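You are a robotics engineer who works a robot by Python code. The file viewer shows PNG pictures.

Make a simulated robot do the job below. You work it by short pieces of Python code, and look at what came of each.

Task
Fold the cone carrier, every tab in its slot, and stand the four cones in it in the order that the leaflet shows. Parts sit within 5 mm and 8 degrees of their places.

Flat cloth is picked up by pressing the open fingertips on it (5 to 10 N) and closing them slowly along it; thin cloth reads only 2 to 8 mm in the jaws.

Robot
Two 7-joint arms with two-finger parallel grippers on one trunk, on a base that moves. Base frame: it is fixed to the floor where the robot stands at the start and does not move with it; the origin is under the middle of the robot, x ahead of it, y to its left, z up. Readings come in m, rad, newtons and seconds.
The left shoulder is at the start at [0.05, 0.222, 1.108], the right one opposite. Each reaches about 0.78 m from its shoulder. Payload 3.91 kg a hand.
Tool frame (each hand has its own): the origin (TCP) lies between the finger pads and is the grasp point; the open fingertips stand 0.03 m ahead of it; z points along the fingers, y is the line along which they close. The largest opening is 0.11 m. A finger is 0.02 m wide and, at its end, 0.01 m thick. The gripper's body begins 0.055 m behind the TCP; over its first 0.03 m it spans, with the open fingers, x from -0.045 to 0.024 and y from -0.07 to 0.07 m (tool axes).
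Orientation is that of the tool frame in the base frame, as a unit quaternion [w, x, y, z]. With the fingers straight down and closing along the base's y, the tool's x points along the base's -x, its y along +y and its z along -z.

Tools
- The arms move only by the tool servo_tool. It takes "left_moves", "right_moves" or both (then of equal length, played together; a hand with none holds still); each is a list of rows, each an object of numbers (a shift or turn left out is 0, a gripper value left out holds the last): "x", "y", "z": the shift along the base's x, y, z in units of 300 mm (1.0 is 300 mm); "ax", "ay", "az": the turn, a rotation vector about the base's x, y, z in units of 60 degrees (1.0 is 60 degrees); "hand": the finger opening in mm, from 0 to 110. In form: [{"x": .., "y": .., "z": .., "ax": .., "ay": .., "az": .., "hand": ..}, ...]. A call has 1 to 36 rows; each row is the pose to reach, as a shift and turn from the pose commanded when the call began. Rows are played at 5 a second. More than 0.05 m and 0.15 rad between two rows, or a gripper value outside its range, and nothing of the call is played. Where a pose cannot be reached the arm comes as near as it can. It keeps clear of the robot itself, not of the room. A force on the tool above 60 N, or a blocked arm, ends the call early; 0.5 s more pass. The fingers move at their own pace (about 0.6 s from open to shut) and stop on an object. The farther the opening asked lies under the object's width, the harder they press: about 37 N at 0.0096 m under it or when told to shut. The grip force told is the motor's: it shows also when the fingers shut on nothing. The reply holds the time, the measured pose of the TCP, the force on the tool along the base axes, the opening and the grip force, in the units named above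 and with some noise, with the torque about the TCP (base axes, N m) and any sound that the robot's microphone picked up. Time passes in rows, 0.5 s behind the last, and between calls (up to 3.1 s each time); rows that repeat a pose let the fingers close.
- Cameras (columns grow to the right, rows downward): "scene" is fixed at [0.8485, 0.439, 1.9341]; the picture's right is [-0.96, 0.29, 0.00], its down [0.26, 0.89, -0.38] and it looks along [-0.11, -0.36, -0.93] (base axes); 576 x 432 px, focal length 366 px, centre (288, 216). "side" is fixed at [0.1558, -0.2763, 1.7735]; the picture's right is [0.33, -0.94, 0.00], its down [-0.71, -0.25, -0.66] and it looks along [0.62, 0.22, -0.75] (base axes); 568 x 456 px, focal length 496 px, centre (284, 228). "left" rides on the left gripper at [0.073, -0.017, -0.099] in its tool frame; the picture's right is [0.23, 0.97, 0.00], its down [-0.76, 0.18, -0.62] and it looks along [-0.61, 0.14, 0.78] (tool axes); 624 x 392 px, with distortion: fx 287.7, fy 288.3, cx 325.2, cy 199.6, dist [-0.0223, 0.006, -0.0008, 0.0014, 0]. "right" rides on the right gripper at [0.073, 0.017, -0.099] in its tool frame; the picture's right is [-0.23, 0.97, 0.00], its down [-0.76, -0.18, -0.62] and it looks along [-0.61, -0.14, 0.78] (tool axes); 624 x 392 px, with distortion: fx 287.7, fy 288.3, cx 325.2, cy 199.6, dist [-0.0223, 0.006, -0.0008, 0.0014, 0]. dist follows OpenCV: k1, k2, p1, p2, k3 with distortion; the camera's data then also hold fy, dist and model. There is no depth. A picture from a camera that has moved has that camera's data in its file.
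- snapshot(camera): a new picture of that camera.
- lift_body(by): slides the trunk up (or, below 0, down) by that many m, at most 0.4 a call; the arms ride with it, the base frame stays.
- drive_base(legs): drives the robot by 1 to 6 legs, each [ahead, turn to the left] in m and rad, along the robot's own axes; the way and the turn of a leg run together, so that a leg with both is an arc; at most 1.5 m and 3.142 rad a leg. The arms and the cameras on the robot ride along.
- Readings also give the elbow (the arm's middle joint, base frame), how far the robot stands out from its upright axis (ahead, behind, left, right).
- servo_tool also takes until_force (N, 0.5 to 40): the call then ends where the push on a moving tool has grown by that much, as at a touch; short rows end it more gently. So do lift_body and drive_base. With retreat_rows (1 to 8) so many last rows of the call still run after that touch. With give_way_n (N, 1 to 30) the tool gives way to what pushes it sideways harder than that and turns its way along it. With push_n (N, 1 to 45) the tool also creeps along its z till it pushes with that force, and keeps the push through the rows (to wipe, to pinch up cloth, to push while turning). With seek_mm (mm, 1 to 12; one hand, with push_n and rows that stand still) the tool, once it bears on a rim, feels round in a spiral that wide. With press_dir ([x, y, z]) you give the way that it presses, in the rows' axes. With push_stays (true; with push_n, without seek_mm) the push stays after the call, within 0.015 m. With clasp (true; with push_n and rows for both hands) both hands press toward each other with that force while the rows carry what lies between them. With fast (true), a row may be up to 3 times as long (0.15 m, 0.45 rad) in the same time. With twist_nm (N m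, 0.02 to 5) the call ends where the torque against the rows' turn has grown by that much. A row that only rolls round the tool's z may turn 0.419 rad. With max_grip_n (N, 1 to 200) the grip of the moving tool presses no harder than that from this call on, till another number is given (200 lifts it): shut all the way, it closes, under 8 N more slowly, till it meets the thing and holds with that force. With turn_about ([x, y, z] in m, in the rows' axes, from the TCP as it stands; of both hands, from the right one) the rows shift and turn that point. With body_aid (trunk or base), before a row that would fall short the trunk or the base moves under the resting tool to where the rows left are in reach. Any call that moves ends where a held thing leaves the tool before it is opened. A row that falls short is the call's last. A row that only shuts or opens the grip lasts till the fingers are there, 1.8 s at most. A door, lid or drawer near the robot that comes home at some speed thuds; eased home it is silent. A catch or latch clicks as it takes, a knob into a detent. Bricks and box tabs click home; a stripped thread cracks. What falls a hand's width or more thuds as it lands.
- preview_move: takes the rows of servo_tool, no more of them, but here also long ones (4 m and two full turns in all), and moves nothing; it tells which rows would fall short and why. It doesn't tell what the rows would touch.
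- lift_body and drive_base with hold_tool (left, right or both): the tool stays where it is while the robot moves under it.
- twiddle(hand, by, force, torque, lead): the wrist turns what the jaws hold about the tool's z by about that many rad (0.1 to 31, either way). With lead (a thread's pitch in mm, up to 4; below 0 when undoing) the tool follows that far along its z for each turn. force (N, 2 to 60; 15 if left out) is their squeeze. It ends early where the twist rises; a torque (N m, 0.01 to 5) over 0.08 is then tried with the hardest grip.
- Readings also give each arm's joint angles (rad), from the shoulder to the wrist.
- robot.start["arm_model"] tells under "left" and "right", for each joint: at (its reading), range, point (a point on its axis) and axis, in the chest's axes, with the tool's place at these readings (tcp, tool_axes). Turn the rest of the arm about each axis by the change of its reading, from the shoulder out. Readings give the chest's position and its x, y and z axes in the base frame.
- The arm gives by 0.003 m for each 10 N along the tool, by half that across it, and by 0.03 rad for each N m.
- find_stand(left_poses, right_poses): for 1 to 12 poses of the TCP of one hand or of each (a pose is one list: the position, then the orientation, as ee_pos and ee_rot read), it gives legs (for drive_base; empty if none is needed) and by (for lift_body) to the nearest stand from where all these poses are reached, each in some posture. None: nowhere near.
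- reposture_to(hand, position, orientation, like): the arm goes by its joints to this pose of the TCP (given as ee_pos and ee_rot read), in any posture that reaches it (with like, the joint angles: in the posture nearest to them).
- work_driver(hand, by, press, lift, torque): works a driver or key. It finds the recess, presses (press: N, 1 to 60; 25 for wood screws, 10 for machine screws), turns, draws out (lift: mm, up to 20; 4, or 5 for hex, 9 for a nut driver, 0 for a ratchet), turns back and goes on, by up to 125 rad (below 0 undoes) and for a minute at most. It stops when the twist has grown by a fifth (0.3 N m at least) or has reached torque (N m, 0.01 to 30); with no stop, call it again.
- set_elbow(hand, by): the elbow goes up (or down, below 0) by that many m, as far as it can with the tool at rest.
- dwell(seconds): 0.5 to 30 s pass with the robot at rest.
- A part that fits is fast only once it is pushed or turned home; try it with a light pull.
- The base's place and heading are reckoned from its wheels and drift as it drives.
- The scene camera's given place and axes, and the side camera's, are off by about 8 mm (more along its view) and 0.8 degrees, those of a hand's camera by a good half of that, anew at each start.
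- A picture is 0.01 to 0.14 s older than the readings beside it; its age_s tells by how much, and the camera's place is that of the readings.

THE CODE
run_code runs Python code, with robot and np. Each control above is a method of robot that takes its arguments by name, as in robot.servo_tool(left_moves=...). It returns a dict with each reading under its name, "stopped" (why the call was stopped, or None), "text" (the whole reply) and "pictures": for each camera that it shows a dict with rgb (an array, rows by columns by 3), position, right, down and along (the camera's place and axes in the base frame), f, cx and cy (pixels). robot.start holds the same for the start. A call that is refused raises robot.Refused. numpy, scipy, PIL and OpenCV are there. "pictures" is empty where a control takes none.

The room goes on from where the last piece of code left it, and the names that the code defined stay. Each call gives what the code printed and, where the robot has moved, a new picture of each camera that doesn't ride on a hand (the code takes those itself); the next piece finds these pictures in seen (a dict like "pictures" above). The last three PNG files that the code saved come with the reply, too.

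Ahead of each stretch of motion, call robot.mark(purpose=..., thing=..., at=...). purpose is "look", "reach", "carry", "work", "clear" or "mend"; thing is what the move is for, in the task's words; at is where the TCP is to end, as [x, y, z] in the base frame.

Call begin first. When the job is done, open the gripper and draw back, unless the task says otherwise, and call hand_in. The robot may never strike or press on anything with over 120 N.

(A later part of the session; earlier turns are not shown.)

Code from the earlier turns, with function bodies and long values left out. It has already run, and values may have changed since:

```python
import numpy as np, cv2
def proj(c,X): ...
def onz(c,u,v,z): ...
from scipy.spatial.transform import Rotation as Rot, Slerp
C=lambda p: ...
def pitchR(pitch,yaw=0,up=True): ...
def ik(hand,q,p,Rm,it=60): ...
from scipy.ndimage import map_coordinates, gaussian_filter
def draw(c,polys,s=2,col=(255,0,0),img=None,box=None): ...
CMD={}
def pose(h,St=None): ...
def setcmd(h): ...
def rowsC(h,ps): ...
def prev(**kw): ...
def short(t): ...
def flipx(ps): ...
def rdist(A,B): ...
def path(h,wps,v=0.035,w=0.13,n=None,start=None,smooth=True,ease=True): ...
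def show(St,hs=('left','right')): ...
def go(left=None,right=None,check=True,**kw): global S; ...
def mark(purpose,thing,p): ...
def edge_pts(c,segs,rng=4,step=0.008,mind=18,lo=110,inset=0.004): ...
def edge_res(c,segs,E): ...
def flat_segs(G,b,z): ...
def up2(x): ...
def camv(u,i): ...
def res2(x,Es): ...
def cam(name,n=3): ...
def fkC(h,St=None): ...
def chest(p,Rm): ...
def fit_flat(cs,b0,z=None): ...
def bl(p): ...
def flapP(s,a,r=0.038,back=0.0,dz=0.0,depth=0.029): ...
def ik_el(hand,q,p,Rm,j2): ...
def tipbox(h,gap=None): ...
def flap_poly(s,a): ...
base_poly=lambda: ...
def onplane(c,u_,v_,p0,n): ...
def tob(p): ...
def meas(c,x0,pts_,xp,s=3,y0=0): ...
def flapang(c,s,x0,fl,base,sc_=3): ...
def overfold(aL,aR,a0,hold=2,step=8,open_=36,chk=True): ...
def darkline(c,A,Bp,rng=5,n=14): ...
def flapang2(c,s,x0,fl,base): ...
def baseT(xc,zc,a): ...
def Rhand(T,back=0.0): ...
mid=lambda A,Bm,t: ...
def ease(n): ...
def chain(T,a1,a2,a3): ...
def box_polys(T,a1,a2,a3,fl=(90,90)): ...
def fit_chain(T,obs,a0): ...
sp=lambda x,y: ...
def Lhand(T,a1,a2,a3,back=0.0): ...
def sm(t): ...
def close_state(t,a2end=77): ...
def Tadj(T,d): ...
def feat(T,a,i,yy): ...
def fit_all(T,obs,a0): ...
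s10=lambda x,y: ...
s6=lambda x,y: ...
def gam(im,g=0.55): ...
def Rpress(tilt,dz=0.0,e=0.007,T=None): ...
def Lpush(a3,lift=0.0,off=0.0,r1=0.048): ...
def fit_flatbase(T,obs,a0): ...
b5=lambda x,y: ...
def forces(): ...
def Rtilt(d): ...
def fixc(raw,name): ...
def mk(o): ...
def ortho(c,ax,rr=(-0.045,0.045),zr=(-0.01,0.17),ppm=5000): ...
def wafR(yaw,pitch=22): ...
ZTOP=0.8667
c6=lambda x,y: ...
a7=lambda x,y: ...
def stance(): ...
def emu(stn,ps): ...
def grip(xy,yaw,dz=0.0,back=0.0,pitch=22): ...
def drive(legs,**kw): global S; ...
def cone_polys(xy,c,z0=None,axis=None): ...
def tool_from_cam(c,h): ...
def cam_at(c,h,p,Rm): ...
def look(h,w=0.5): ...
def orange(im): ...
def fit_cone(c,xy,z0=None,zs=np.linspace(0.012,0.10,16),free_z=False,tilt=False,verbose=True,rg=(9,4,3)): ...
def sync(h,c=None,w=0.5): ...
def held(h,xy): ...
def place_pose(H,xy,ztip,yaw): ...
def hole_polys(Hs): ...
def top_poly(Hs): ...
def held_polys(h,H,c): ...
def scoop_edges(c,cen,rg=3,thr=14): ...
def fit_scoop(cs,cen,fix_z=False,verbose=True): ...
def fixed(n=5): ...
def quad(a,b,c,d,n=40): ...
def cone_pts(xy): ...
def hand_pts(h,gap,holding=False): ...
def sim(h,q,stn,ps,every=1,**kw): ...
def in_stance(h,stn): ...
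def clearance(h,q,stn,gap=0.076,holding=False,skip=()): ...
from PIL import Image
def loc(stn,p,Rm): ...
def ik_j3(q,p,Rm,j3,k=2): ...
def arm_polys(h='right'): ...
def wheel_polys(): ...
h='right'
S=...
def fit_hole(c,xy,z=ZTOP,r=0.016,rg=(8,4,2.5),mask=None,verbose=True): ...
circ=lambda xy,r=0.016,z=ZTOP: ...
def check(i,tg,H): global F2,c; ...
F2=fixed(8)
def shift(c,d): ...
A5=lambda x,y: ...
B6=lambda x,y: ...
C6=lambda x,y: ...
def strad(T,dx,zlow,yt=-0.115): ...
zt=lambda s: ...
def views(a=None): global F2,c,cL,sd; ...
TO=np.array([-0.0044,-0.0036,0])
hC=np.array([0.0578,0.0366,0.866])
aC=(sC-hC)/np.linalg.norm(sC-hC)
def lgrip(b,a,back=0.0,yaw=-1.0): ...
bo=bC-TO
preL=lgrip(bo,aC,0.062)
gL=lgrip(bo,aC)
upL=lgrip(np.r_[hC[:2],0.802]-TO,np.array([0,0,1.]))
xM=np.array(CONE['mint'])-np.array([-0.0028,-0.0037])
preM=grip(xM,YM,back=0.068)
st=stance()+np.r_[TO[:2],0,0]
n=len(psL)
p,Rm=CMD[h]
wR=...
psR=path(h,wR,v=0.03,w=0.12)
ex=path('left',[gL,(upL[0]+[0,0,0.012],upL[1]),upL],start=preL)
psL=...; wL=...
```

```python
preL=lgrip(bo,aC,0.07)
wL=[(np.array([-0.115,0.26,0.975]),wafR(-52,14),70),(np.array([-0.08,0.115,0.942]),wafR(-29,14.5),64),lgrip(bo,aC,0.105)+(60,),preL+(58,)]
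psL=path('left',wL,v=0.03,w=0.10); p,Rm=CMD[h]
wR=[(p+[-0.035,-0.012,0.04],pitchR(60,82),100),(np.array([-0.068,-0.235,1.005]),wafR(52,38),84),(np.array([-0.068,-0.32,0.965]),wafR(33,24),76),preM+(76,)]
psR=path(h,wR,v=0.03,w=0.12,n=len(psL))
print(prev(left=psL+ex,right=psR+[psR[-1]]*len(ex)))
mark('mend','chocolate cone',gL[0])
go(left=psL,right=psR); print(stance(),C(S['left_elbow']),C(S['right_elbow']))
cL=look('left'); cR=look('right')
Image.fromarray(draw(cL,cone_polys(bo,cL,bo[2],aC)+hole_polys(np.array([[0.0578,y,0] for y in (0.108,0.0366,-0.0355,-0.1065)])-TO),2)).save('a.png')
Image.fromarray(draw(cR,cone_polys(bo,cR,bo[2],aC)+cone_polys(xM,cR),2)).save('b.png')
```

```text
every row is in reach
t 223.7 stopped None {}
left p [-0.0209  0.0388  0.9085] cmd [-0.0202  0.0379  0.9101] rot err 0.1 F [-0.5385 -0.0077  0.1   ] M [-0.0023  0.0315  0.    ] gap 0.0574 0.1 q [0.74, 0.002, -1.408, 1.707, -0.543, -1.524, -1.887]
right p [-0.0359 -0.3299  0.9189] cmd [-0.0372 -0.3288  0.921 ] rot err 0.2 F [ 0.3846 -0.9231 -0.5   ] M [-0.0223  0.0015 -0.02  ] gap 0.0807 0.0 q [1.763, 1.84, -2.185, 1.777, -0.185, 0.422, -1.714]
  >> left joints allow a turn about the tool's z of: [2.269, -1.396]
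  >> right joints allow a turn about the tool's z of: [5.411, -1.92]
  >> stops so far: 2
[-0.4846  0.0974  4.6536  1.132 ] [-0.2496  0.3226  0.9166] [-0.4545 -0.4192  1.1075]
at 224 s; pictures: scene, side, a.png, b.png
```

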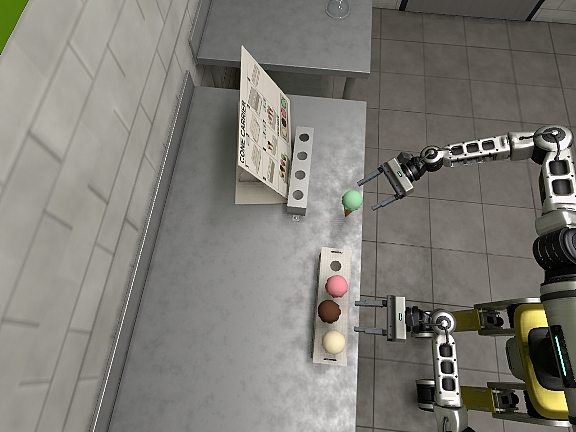

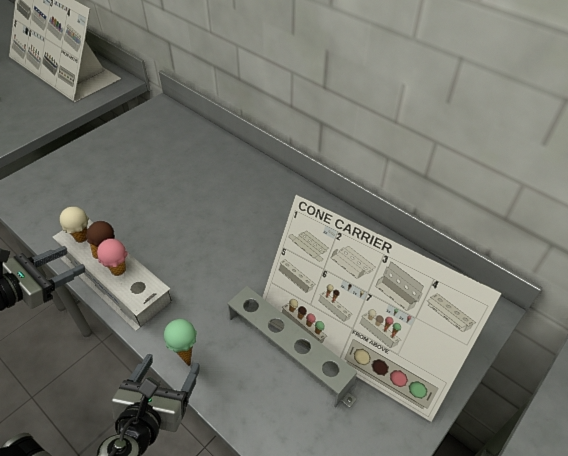

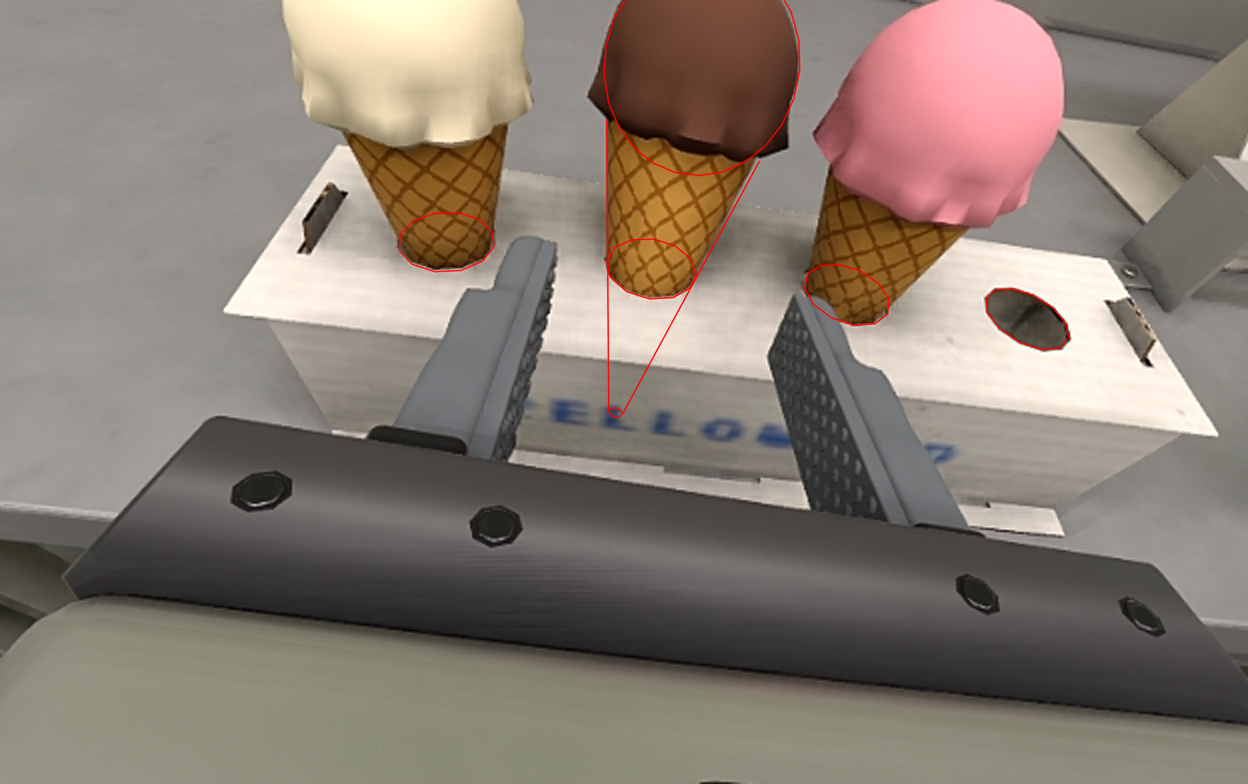

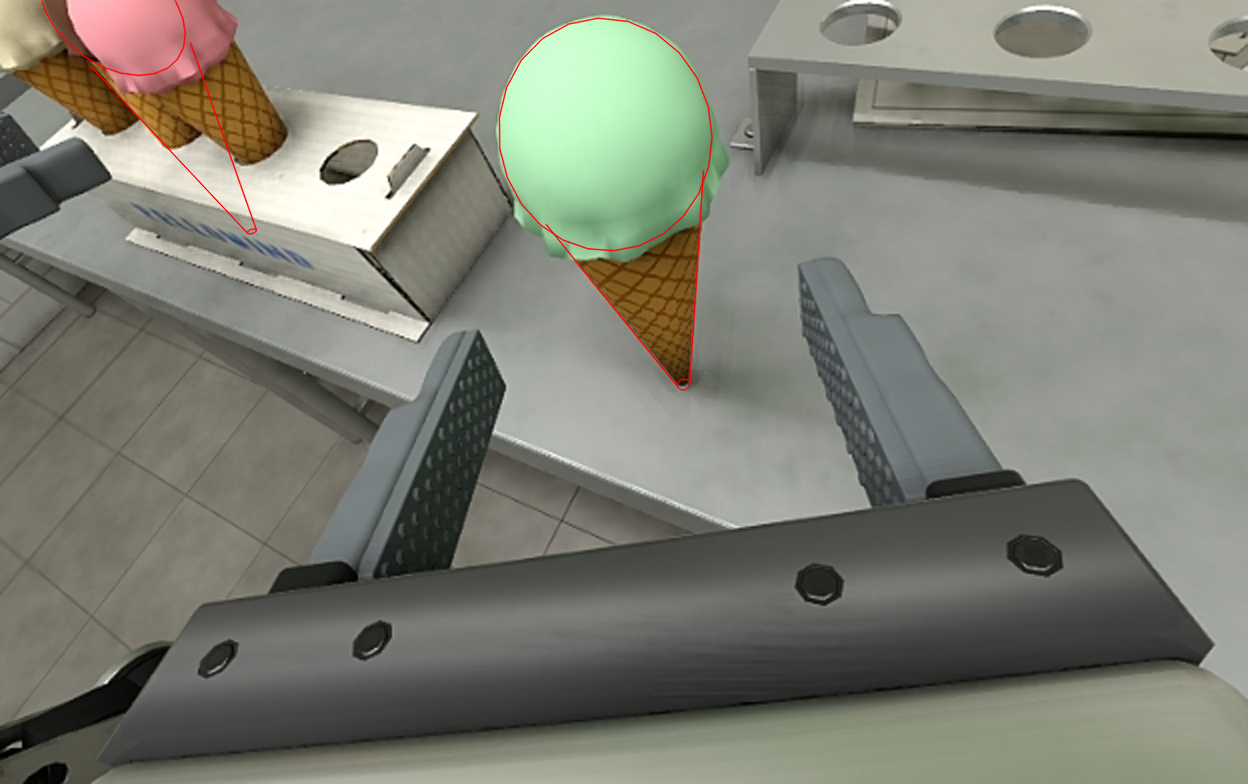

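```python
bo=bo+[0,0.0004,0]; gL=lgrip(bo,aC)
ps=path('left',[lgrip(bo,aC,0.04)+(54,),gL+(54,)],n=7); ps=[(a,b,54) for a,b,_ in ps]
mark('mend','chocolate cone',gL[0])
go(left=ps); forces()
def viewsL(b,a):
    global cL,cR,F2
    cL=look('left'); cR=look('right',0.0); F2=fixed()
    Image.fromarray(draw(cL,cone_polys(b,cL,b[2],a)+hole_polys(np.array([[0.0578,y,0] for y in (0.108,0.0366,-0.0355,-0.1065)])-TO),2)).save('a.png')
    Image.fromarray(draw(cR,[],5,box=(0,0,270,190))).save('b.png')
    Image.fromarray(np.hstack([draw(F2[1],[],6,box=(20,195,180,345)),draw(F2[0],[],6,box=(295,230,395,380))])).save('c.png')
viewsL(bo,aC)
for g in ((0.057,0.110,0.930),(0.074,0.032,0.927),(0.057,-0.036,0.932)): fit_scoop(F2,np.array(g))
```

```text
t 225.7 stopped None {}
left p [0.0475 0.0394 0.8939] cmd [0.0474 0.0387 0.892 ] rot err 0.4 F [-0.6923  0.3616 -0.2   ] M [ 0.0131 -0.0054 -0.01  ] gap 0.0533 0.1 q [0.808, -0.033, -1.353, 1.45, -0.489, -1.314, -1.831]
  >> left joints allow a turn about the tool's z of: [2.269, -1.745]
  >> stops so far: 2
left mean F [-0.6923  0.3616 -0.2   ] M [ 0.0131 -0.0054 -0.01  ] [0.0475 0.0394 0.8939]
right mean F [0.5385 0.0077 0.2   ] M [ 0.0223 -0.0015  0.01  ] [-0.0359 -0.3299  0.9189]
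scoop [0.0564 0.1076 0.932  0.0275] [26, 27] 0.1
scoop [0.073  0.0304 0.9272 0.0275] [26, 27] 0.49
scoop [ 0.0567 -0.0358  0.9324  0.0275] [24, 27] 0.15
at 226 s; pictures: scene, side, a.png, b.png, c.png
```

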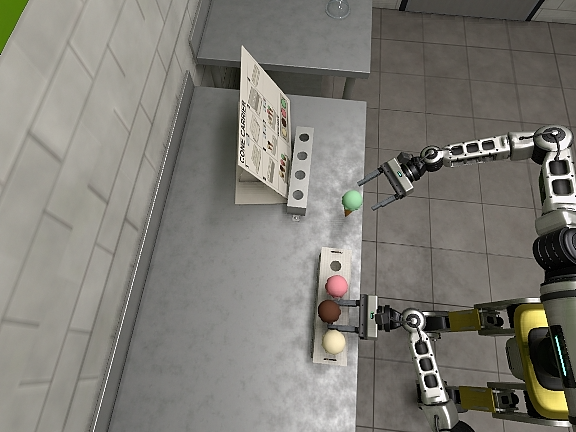

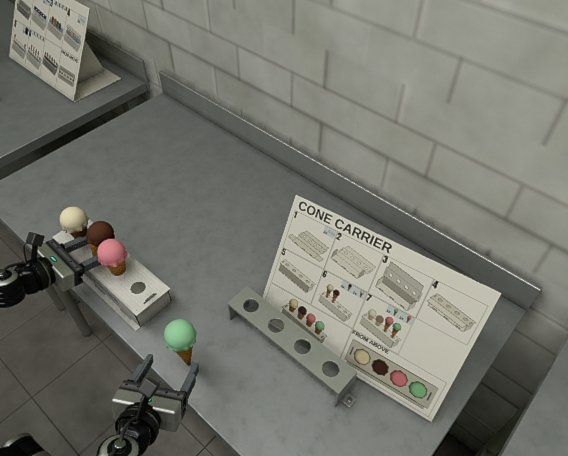

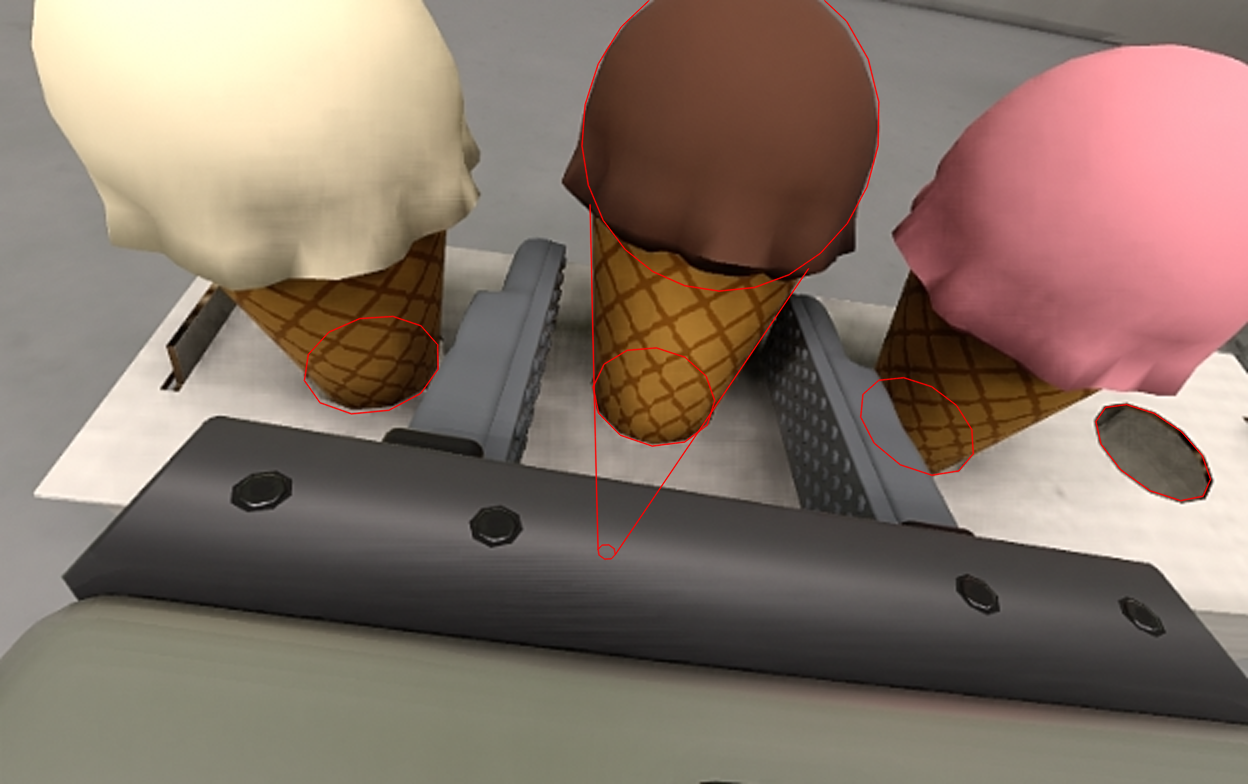

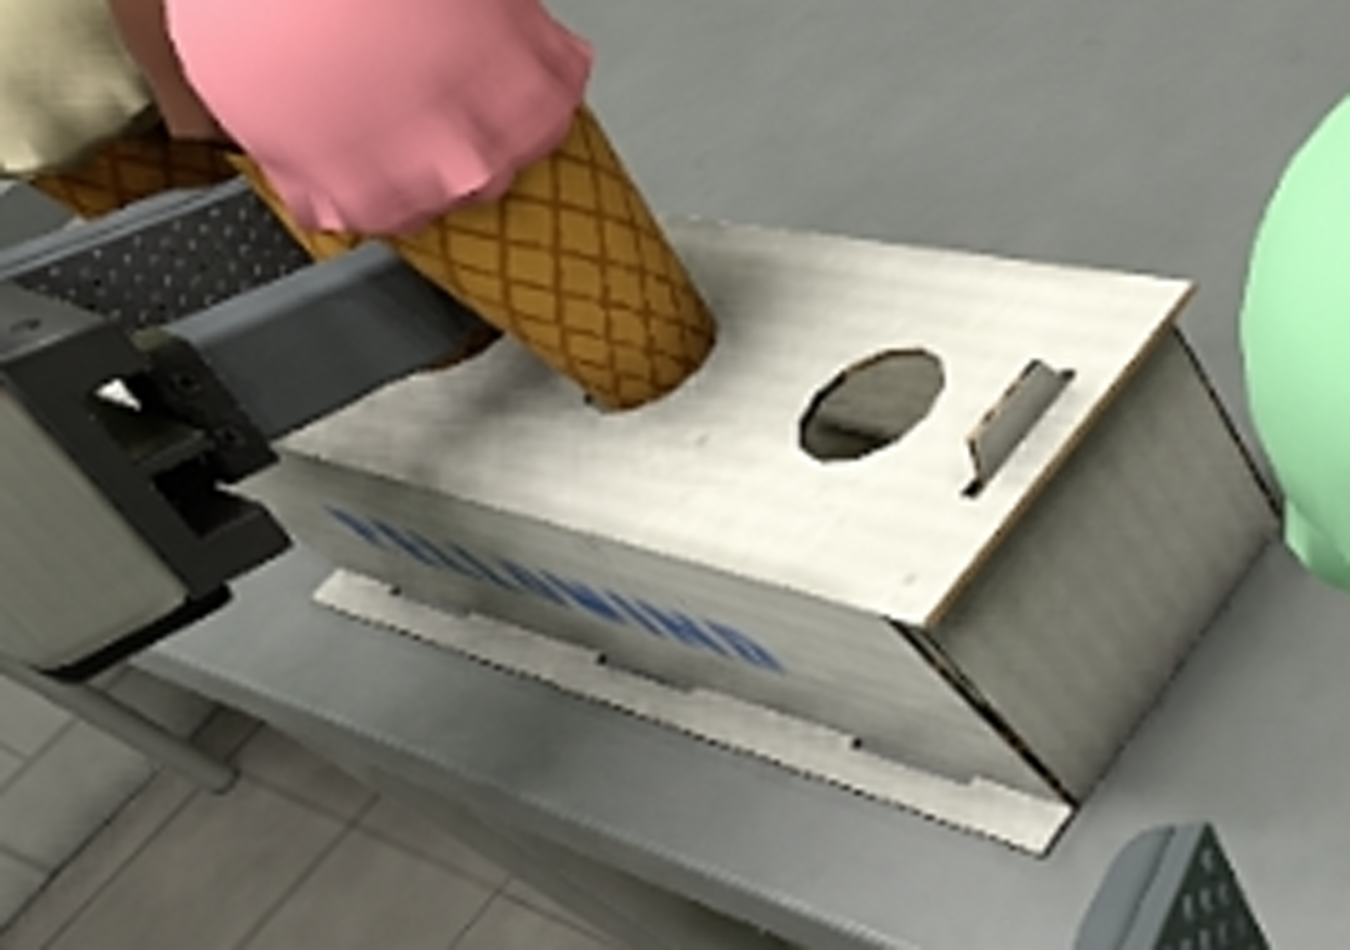

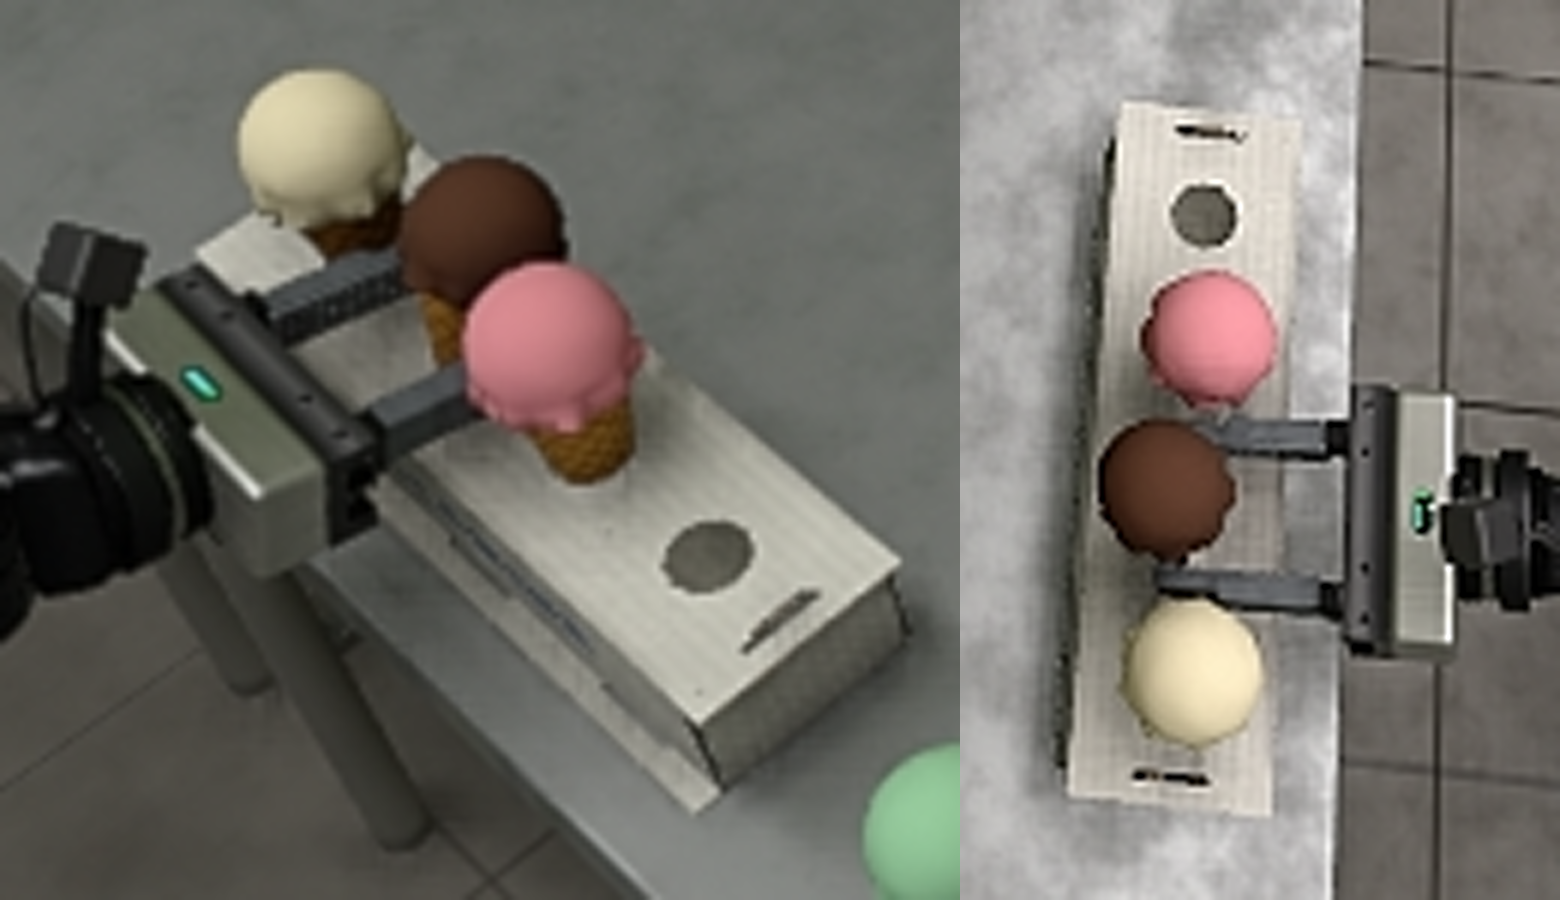

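```python
pL,RL=CMD['left']; pL=pL+[0,0.0003,0]; bo=bo+[0,0.0003,0]
mark('mend','chocolate cone',upL[0])
go(left=[(pL,RL,0)],max_grip_n=6.5)
HL=(RL.T@(bo-pL),RL.T@aC); print(HL)
ho=hC-TO+[0,0.0003,0]; s0=(ho-bo)@aC; r0=bo+s0*aC; print(s0,r0,ho)
kk=np.cross(aC,[0,0,1]); kk*=np.arccos(aC[2])/np.linalg.norm(kk)
def right_up(f,s):
    Rm=Rot.from_rotvec(f*kk).as_matrix()@RL; a=Rm@HL[1]; return r0+f*(ho-r0)-s*a-Rm@HL[0],Rm
ps=[right_up(f,s) for f,s in ((0,s0-0.002),(0.08,s0-0.005),(0.25,s0-0.007),(0.47,s0-0.0085),(0.7,s0-0.0095),(0.9,s0-0.010),(1,s0-0.010))]
if S['left_finger_gap']>0.036:
    go(left=ps); forces()
pL,RL2=CMD['left']; viewsL(pL+RL2@HL[0],RL2@HL[1]); pL,RL2=CMD['left']; b=pL+RL2@HL[0]; a=RL2@HL[1]; print('model tip',b+TO,'scoop',b+0.13*a+TO)
s2=fit_scoop(F2,b+0.13*a+TO)
```

```text
t 227.3 stopped None {}
left p [0.048  0.0402 0.8931] cmd [0.0476 0.0397 0.8928] rot err 0.1 F [-0.4923 -0.6384  0.7   ] M [-0.0085 -0.0577  0.03  ] gap 0.043 5.1 q [0.808, -0.03, -1.353, 1.454, -0.489, -1.314, -1.831]
  >> left joints allow a turn about the tool's z of: [2.269, -1.745]
  >> stops so far: 2
(array([-0.0898,  0.0008,  0.0211]), array([ 1.    , -0.0008, -0.0008]))
0.06768578688473034 [0.0622 0.0409 0.866 ] [0.0622 0.0405 0.866 ]
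t 229.1 stopped None {}
left p [0.0403 0.0435 0.8979] cmd [0.0412 0.0414 0.8981] rot err 0.1 F [ 0.0231  0.9846 -0.8   ] M [ 0.0054  0.0131 -0.02  ] gap 0.043 5.6 q [0.768, -0.01, -1.442, 1.403, -0.82, -1.278, -1.545]
  >> left joints allow a turn about the tool's z of: [2.269, -2.618]
  >> stops so far: 2
left mean F [ 0.0231  0.9846 -0.8   ] M [ 0.0054  0.0131 -0.02  ] [0.0403 0.0435 0.8979]
right mean F [-0.2154 -0.5231  0.1   ] M [-0.0131  0.0054  0.01  ] [-0.0356 -0.3297  0.919 ]
model tip [0.0573 0.0377 0.8081] scoop [0.0573 0.0377 0.9381]
scoop [0.0577 0.0374 0.9389 0.0275] [24, 24] 0.18
at 229 s; pictures: scene, side, a.png, b.png, c.png
```

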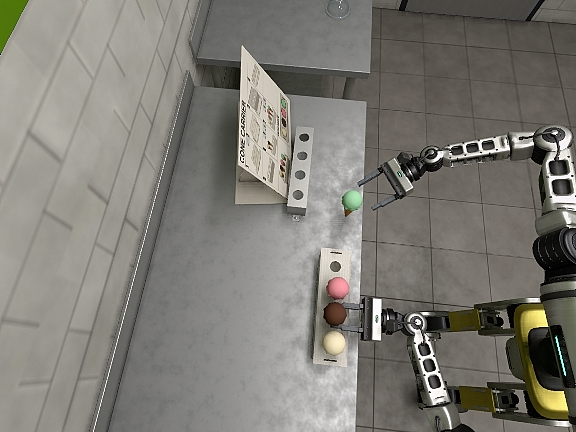

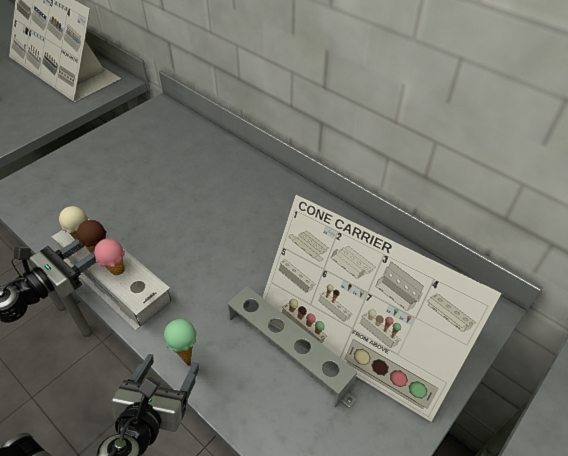

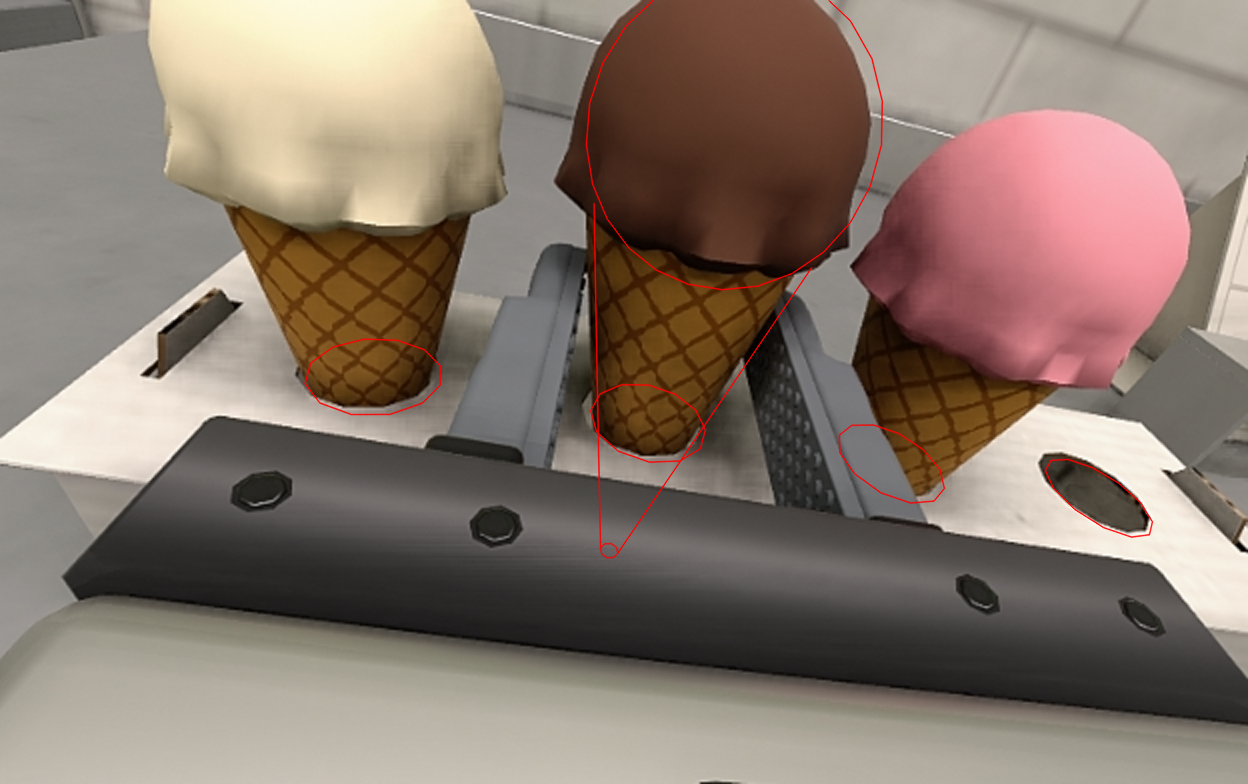

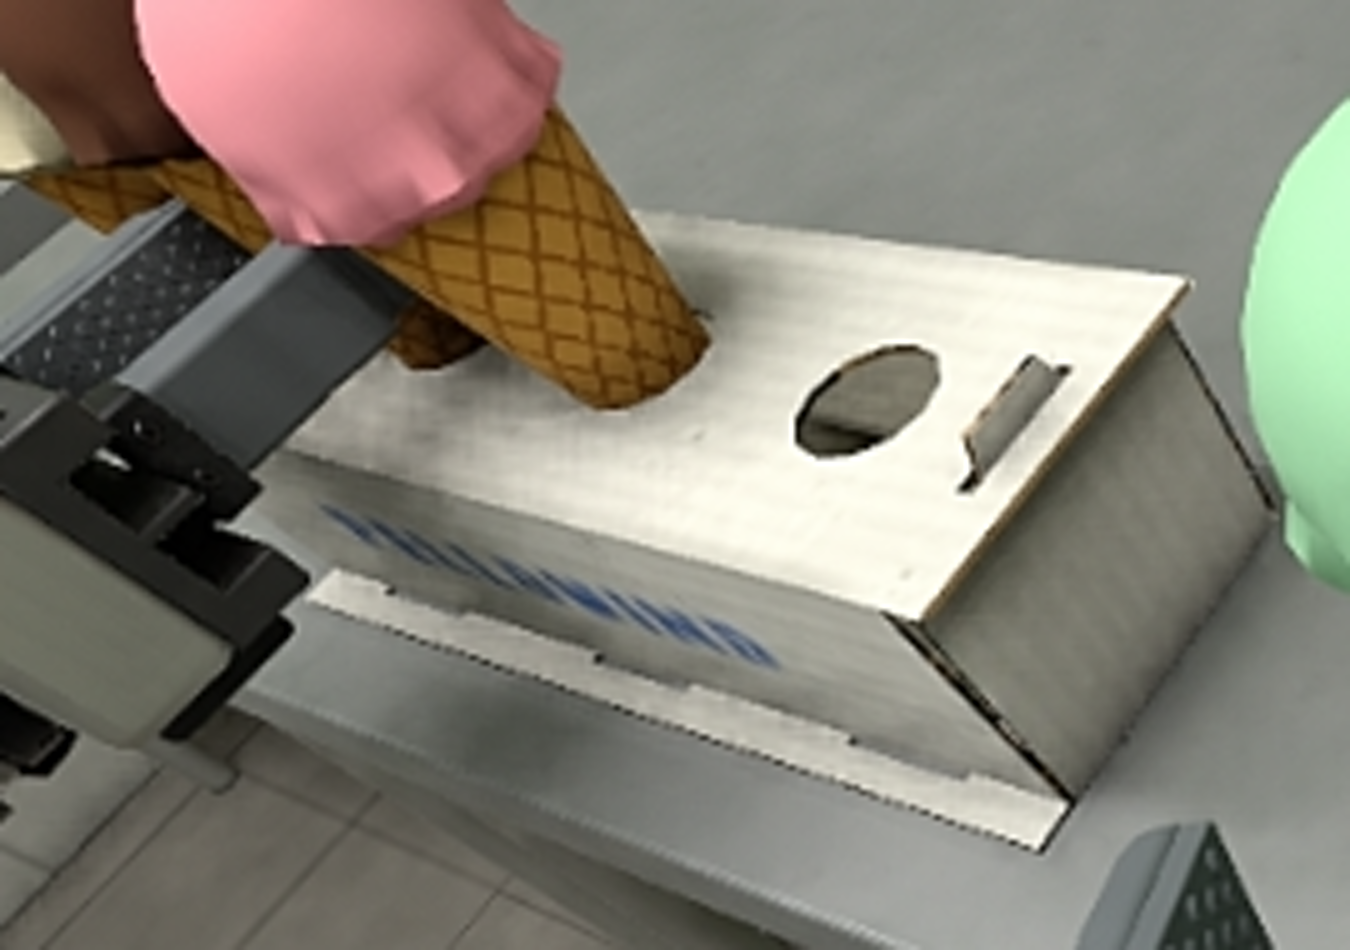

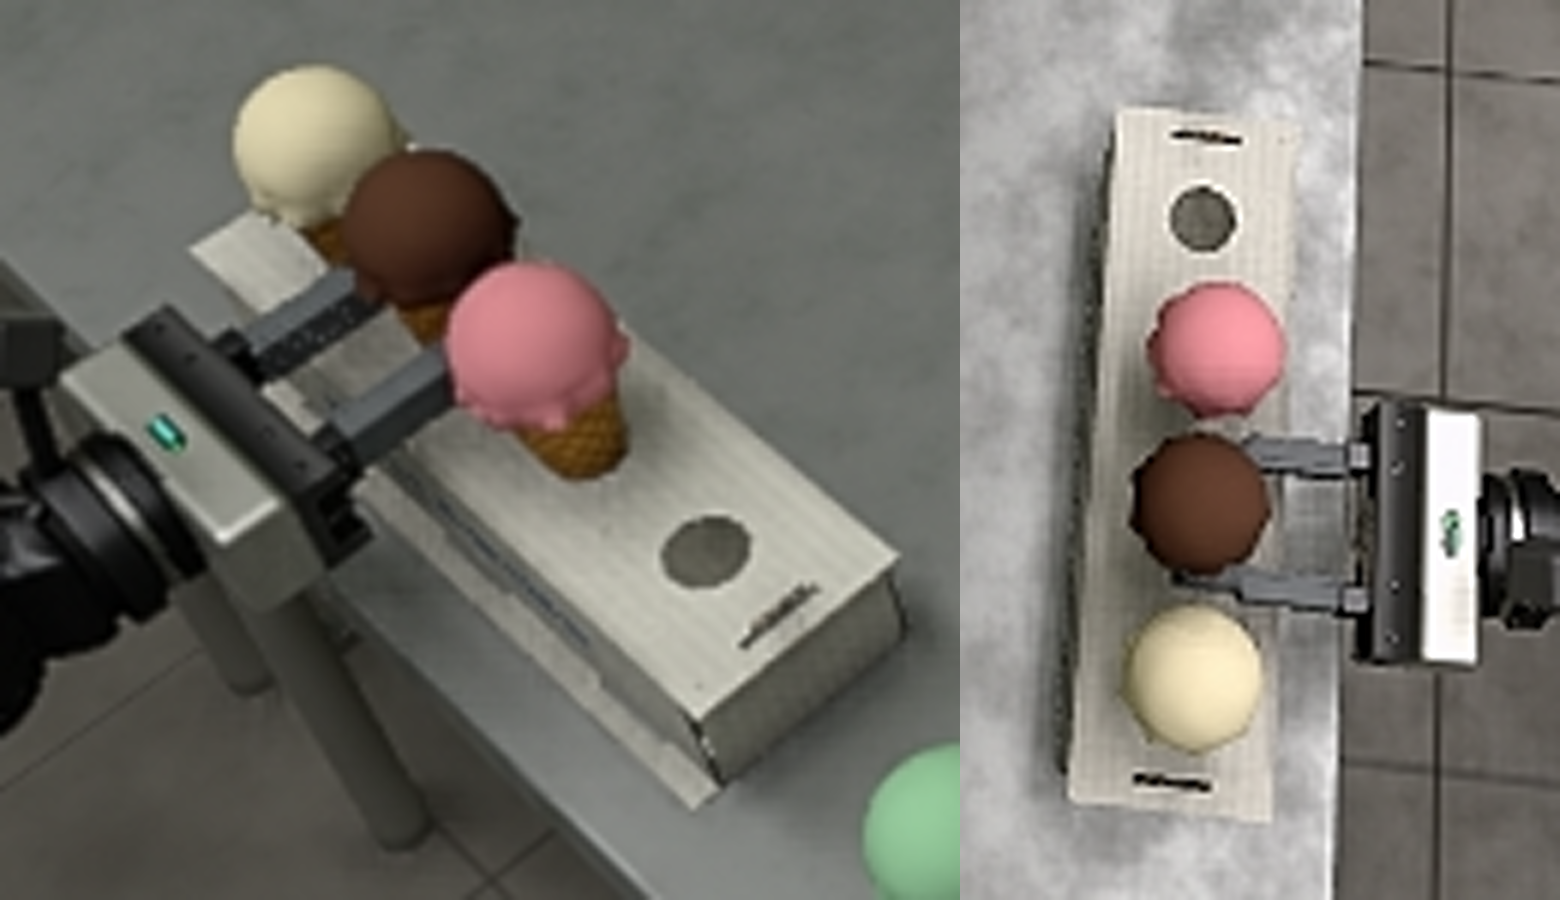

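```python
def fit_top(cs,cen,yaw,z=ZTOP,verbose=True):
    """top panel's middle and heading from its free hole (no. 4) and its end and back edges"""
    pass
def edge_line(c,A,B,n_out,rg=3,n=14,thr=12):
    g=c['rgb'].astype(float).mean(2); M=[]
    for s in np.linspace(0,1,n):
        P0=A+(B-A)*s; uv,u2,u3=proj(c,[P0,P0+0.001*(B-A)/np.linalg.norm(B-A),P0+0.001*n_out]); d=(u2-uv)/np.linalg.norm(u2-uv); nn=np.array([-d[1],d[0]]); nn=nn if nn@(u3-uv)>0 else -nn
        t=np.arange(-rg-1,rg+1.01,.2); pr=map_coordinates(g,[uv[1]+t*nn[1]-.5,uv[0]+t*nn[0]-.5],order=1); gr=pr[:-5]-pr[5:]; j=np.argmax(gr)
        if gr[j]<thr or j<2 or j>len(gr)-3: continue
        ss=(t[5:]+t[:-5])/2; wv=np.clip(gr[max(0,j-5):j+6]-0.4*gr[j],0,None); M.append(onz(c,*(uv+nn*(wv@ss[max(0,j-5):j+6])/wv.sum()),A[2]))
    return np.array(M)
F2=fixed(10)
for f in F2:
    x4,M=fit_hole(f,[0.058,-0.1045],rg=(2,1.5))
sc=F2[0]
E=edge_line(sc,np.array([0.103,-0.15,ZTOP]),np.array([0.104,0.15,ZTOP]),np.array([1,0,0.]),n=40); print('back edge',np.polyfit(E[:,1],E[:,0],1),len(E))
for y,s in ((-0.160,-1),(0.164,1)):
    E=edge_line(sc,np.array([0.025,y,ZTOP]),np.array([0.095,y,ZTOP]),np.array([0,s,0.])); print('end',np.median(E[:,1]).round(4),len(E))
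for g in ((0.057,0.110,0.931),(0.0577,0.0374,0.939),(0.053,-0.031,0.931)): fit_scoop(F2,np.array(g))
cL=look('left',0.0); x4,M=fit_hole(cL,[0.063,-0.101],rg=(6,4,3))
xw=fit_cone(cL,b[:2],z0=b[2],zs=np.linspace(0.066,0.10,10),rg=(5,3)); print('held model',b)
Image.fromarray(draw(cL,[],7,img=gam(cL['rgb'],1.5),box=(260,150,400,250))).save('a.png')
```

```text
hole [ 0.0579 -0.1037] 33 med 0.0002
hole [ 0.0571 -0.1054] 46 med 0.0002
back edge [-0.0011  0.1031] 40
end -0.1578 11
end 0.1649 14
scoop [0.0562 0.1104 0.9315 0.0275] [27, 27] 0.08
scoop [0.0577 0.0374 0.9389 0.0275] [24, 24] 0.17
scoop [ 0.0526 -0.031   0.9318  0.0275] [27, 27] 0.27
hole [ 0.0641 -0.1023] 18 med 0.0002
cone fit [0.0654 0.0414 0.8081 0.     0.    ] n 20 rms 0.9
held model [0.0617 0.0413 0.8081]
at 229 s; pictures: a.png
```

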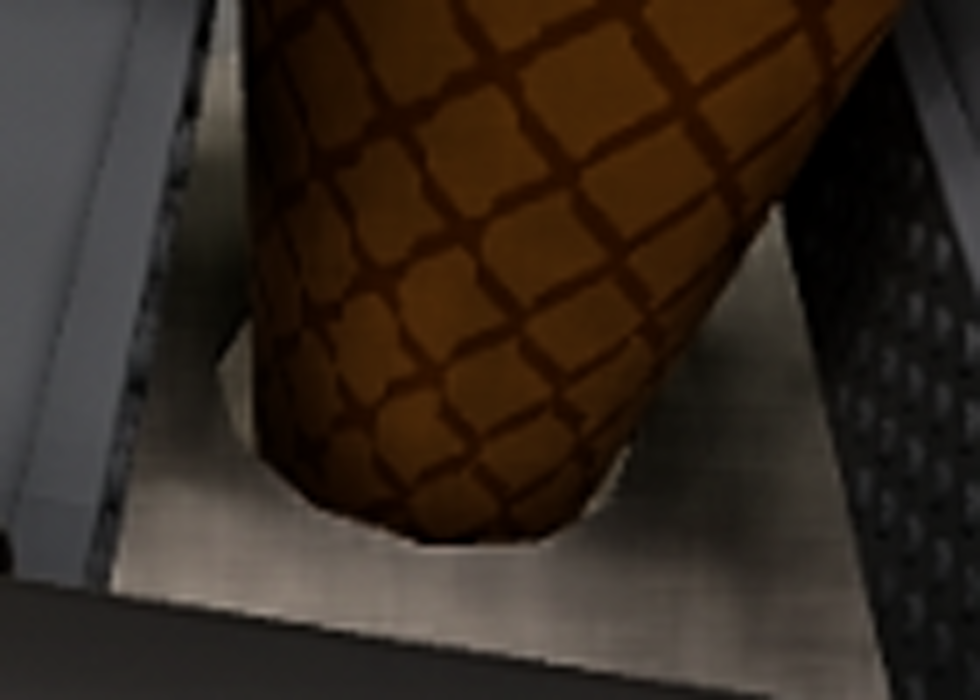

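```python
pL,RL2=CMD['left']; d_=np.array([0.0002,0.0007,-0.0066])
ps=[(pL+d_*f,RL2) for f in (0.3,0.65,0.9,1.0)]
mark('mend','chocolate cone',ps[-1][0])
go(left=ps); forces()
F2=fixed(8); s2=fit_scoop(F2,np.array([0.058,0.0385,0.932]))
cL=look('left',0.0); Image.fromarray(draw(cL,[],7,img=gam(cL['rgb'],1.2),box=(260,150,400,250))).save('a.png')
```

```text
t 230.3 stopped None {}
left p [0.0406 0.042  0.8902] cmd [0.0409 0.0429 0.8913] rot err 0.2 F [ 0.6308  0.0461 -1.5   ] M [-0.0092 -0.0038  0.    ] gap 0.043 5.4 q [0.761, -0.01, -1.447, 1.388, -0.829, -1.269, -1.527]
  >> left joints allow a turn about the tool's z of: [2.269, -2.793]
  >> stops so far: 2
left mean F [ 0.6308  0.0461 -1.5   ] M [-0.0092 -0.0038  0.    ] [0.0406 0.042  0.8902]
right mean F [-1.2846  0.2231  0.2   ] M [ 0.0131 -0.0054 -0.02  ] [-0.0356 -0.3298  0.9189]
scoop [0.058  0.0386 0.932  0.0275] [25, 24] 0.22
at 230 s; pictures: scene, side, a.png
```

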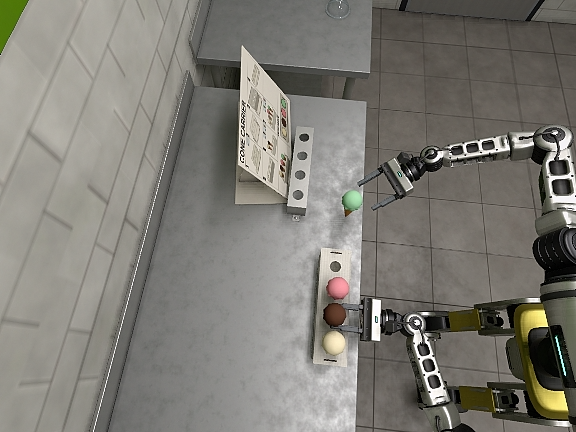

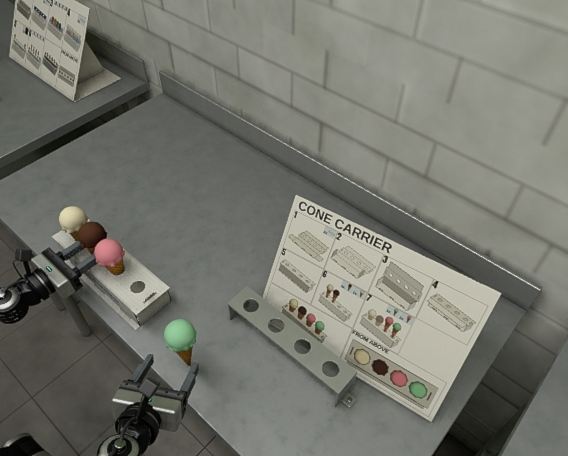

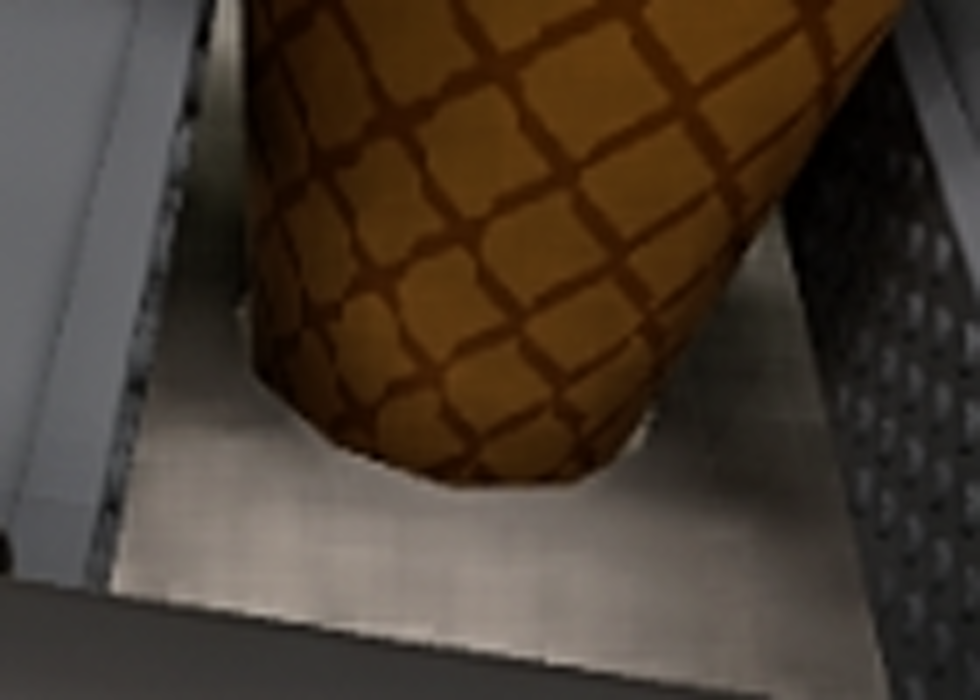

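```python
pL,RL2=CMD['left']
mark('mend','chocolate cone',pL-RL2[:,2]*0.05)
go(left=[(pL,RL2,54)])
sS=np.array([0.0526,-0.031,0.9315]); hS=np.array([0.0579,-0.033,0.866]); rS=hS+0.0012*np.r_[(sS-hS)[:2]/np.linalg.norm((sS-hS)[:2]),0]
aS=(sS-rS)/np.linalg.norm(sS-rS); bS=sS-0.130*aS-TO; print(aS,np.degrees(np.arccos(aS[2])),bS)
preS=lgrip(bS,aS,0.052); print(preS[0])
if S['left_finger_gap']>0.051:
    ps=path('left',[(pL-RL2[:,2]*0.035,RL2,54),(pL-RL2[:,2]*0.056+[0,-0.006,0],RL2,54),(preS[0]+[-0.007,0.015,0.002],mid(RL2,preS[1],0.8),54),preS+(54,)],v=0.02)
    mark('mend','strawberry cone',lgrip(bS,aS)[0])
    go(left=ps); viewsL(bS,aS)
    for g in ((0.057,0.110,0.931),(0.058,0.0386,0.931),(0.053,-0.031,0.931)): fit_scoop(F2,np.array(g))
```

```text
t 231.0 stopped None {}
left p [0.0409 0.0421 0.8904] cmd [0.0409 0.0429 0.8913] rot err 0.2 F [ 0.0231 -0.3154  0.7   ] M [-0.0262  0.0108 -0.01  ] gap 0.054 0.1 q [0.761, -0.01, -1.447, 1.386, -0.829, -1.269, -1.527]
  >> left joints allow a turn about the tool's z of: [2.269, -2.793]
  >> stops so far: 2
[-0.0636  0.024   0.9977] 3.8995312069194226 [ 0.0653 -0.0305  0.8018]
[-0.0132 -0.0272  0.8859]
t 233.1 stopped None {}
left p [-0.0144 -0.0272  0.8871] cmd [-0.0132 -0.0272  0.8859] rot err 0.0 F [-0.1  0.5  0.1] M [-0.0077  0.0185 -0.01  ] gap 0.054 0.0 q [0.674, -0.209, -1.531, 1.253, -0.983, -1.381, -1.473]
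  >> left joints allow a turn about the tool's z of: [1.92, -1.745]
  >> stops so far: 2
scoop [0.0564 0.1124 0.9298 0.0275] [26, 27] 0.12
scoop [0.0648 0.0404 0.9316 0.0275] [27, 23] 0.24
scoop [ 0.0523 -0.031   0.9322  0.0275] [27, 26] 0.36
at 233 s; pictures: scene, side, a.png, b.png, c.png
```

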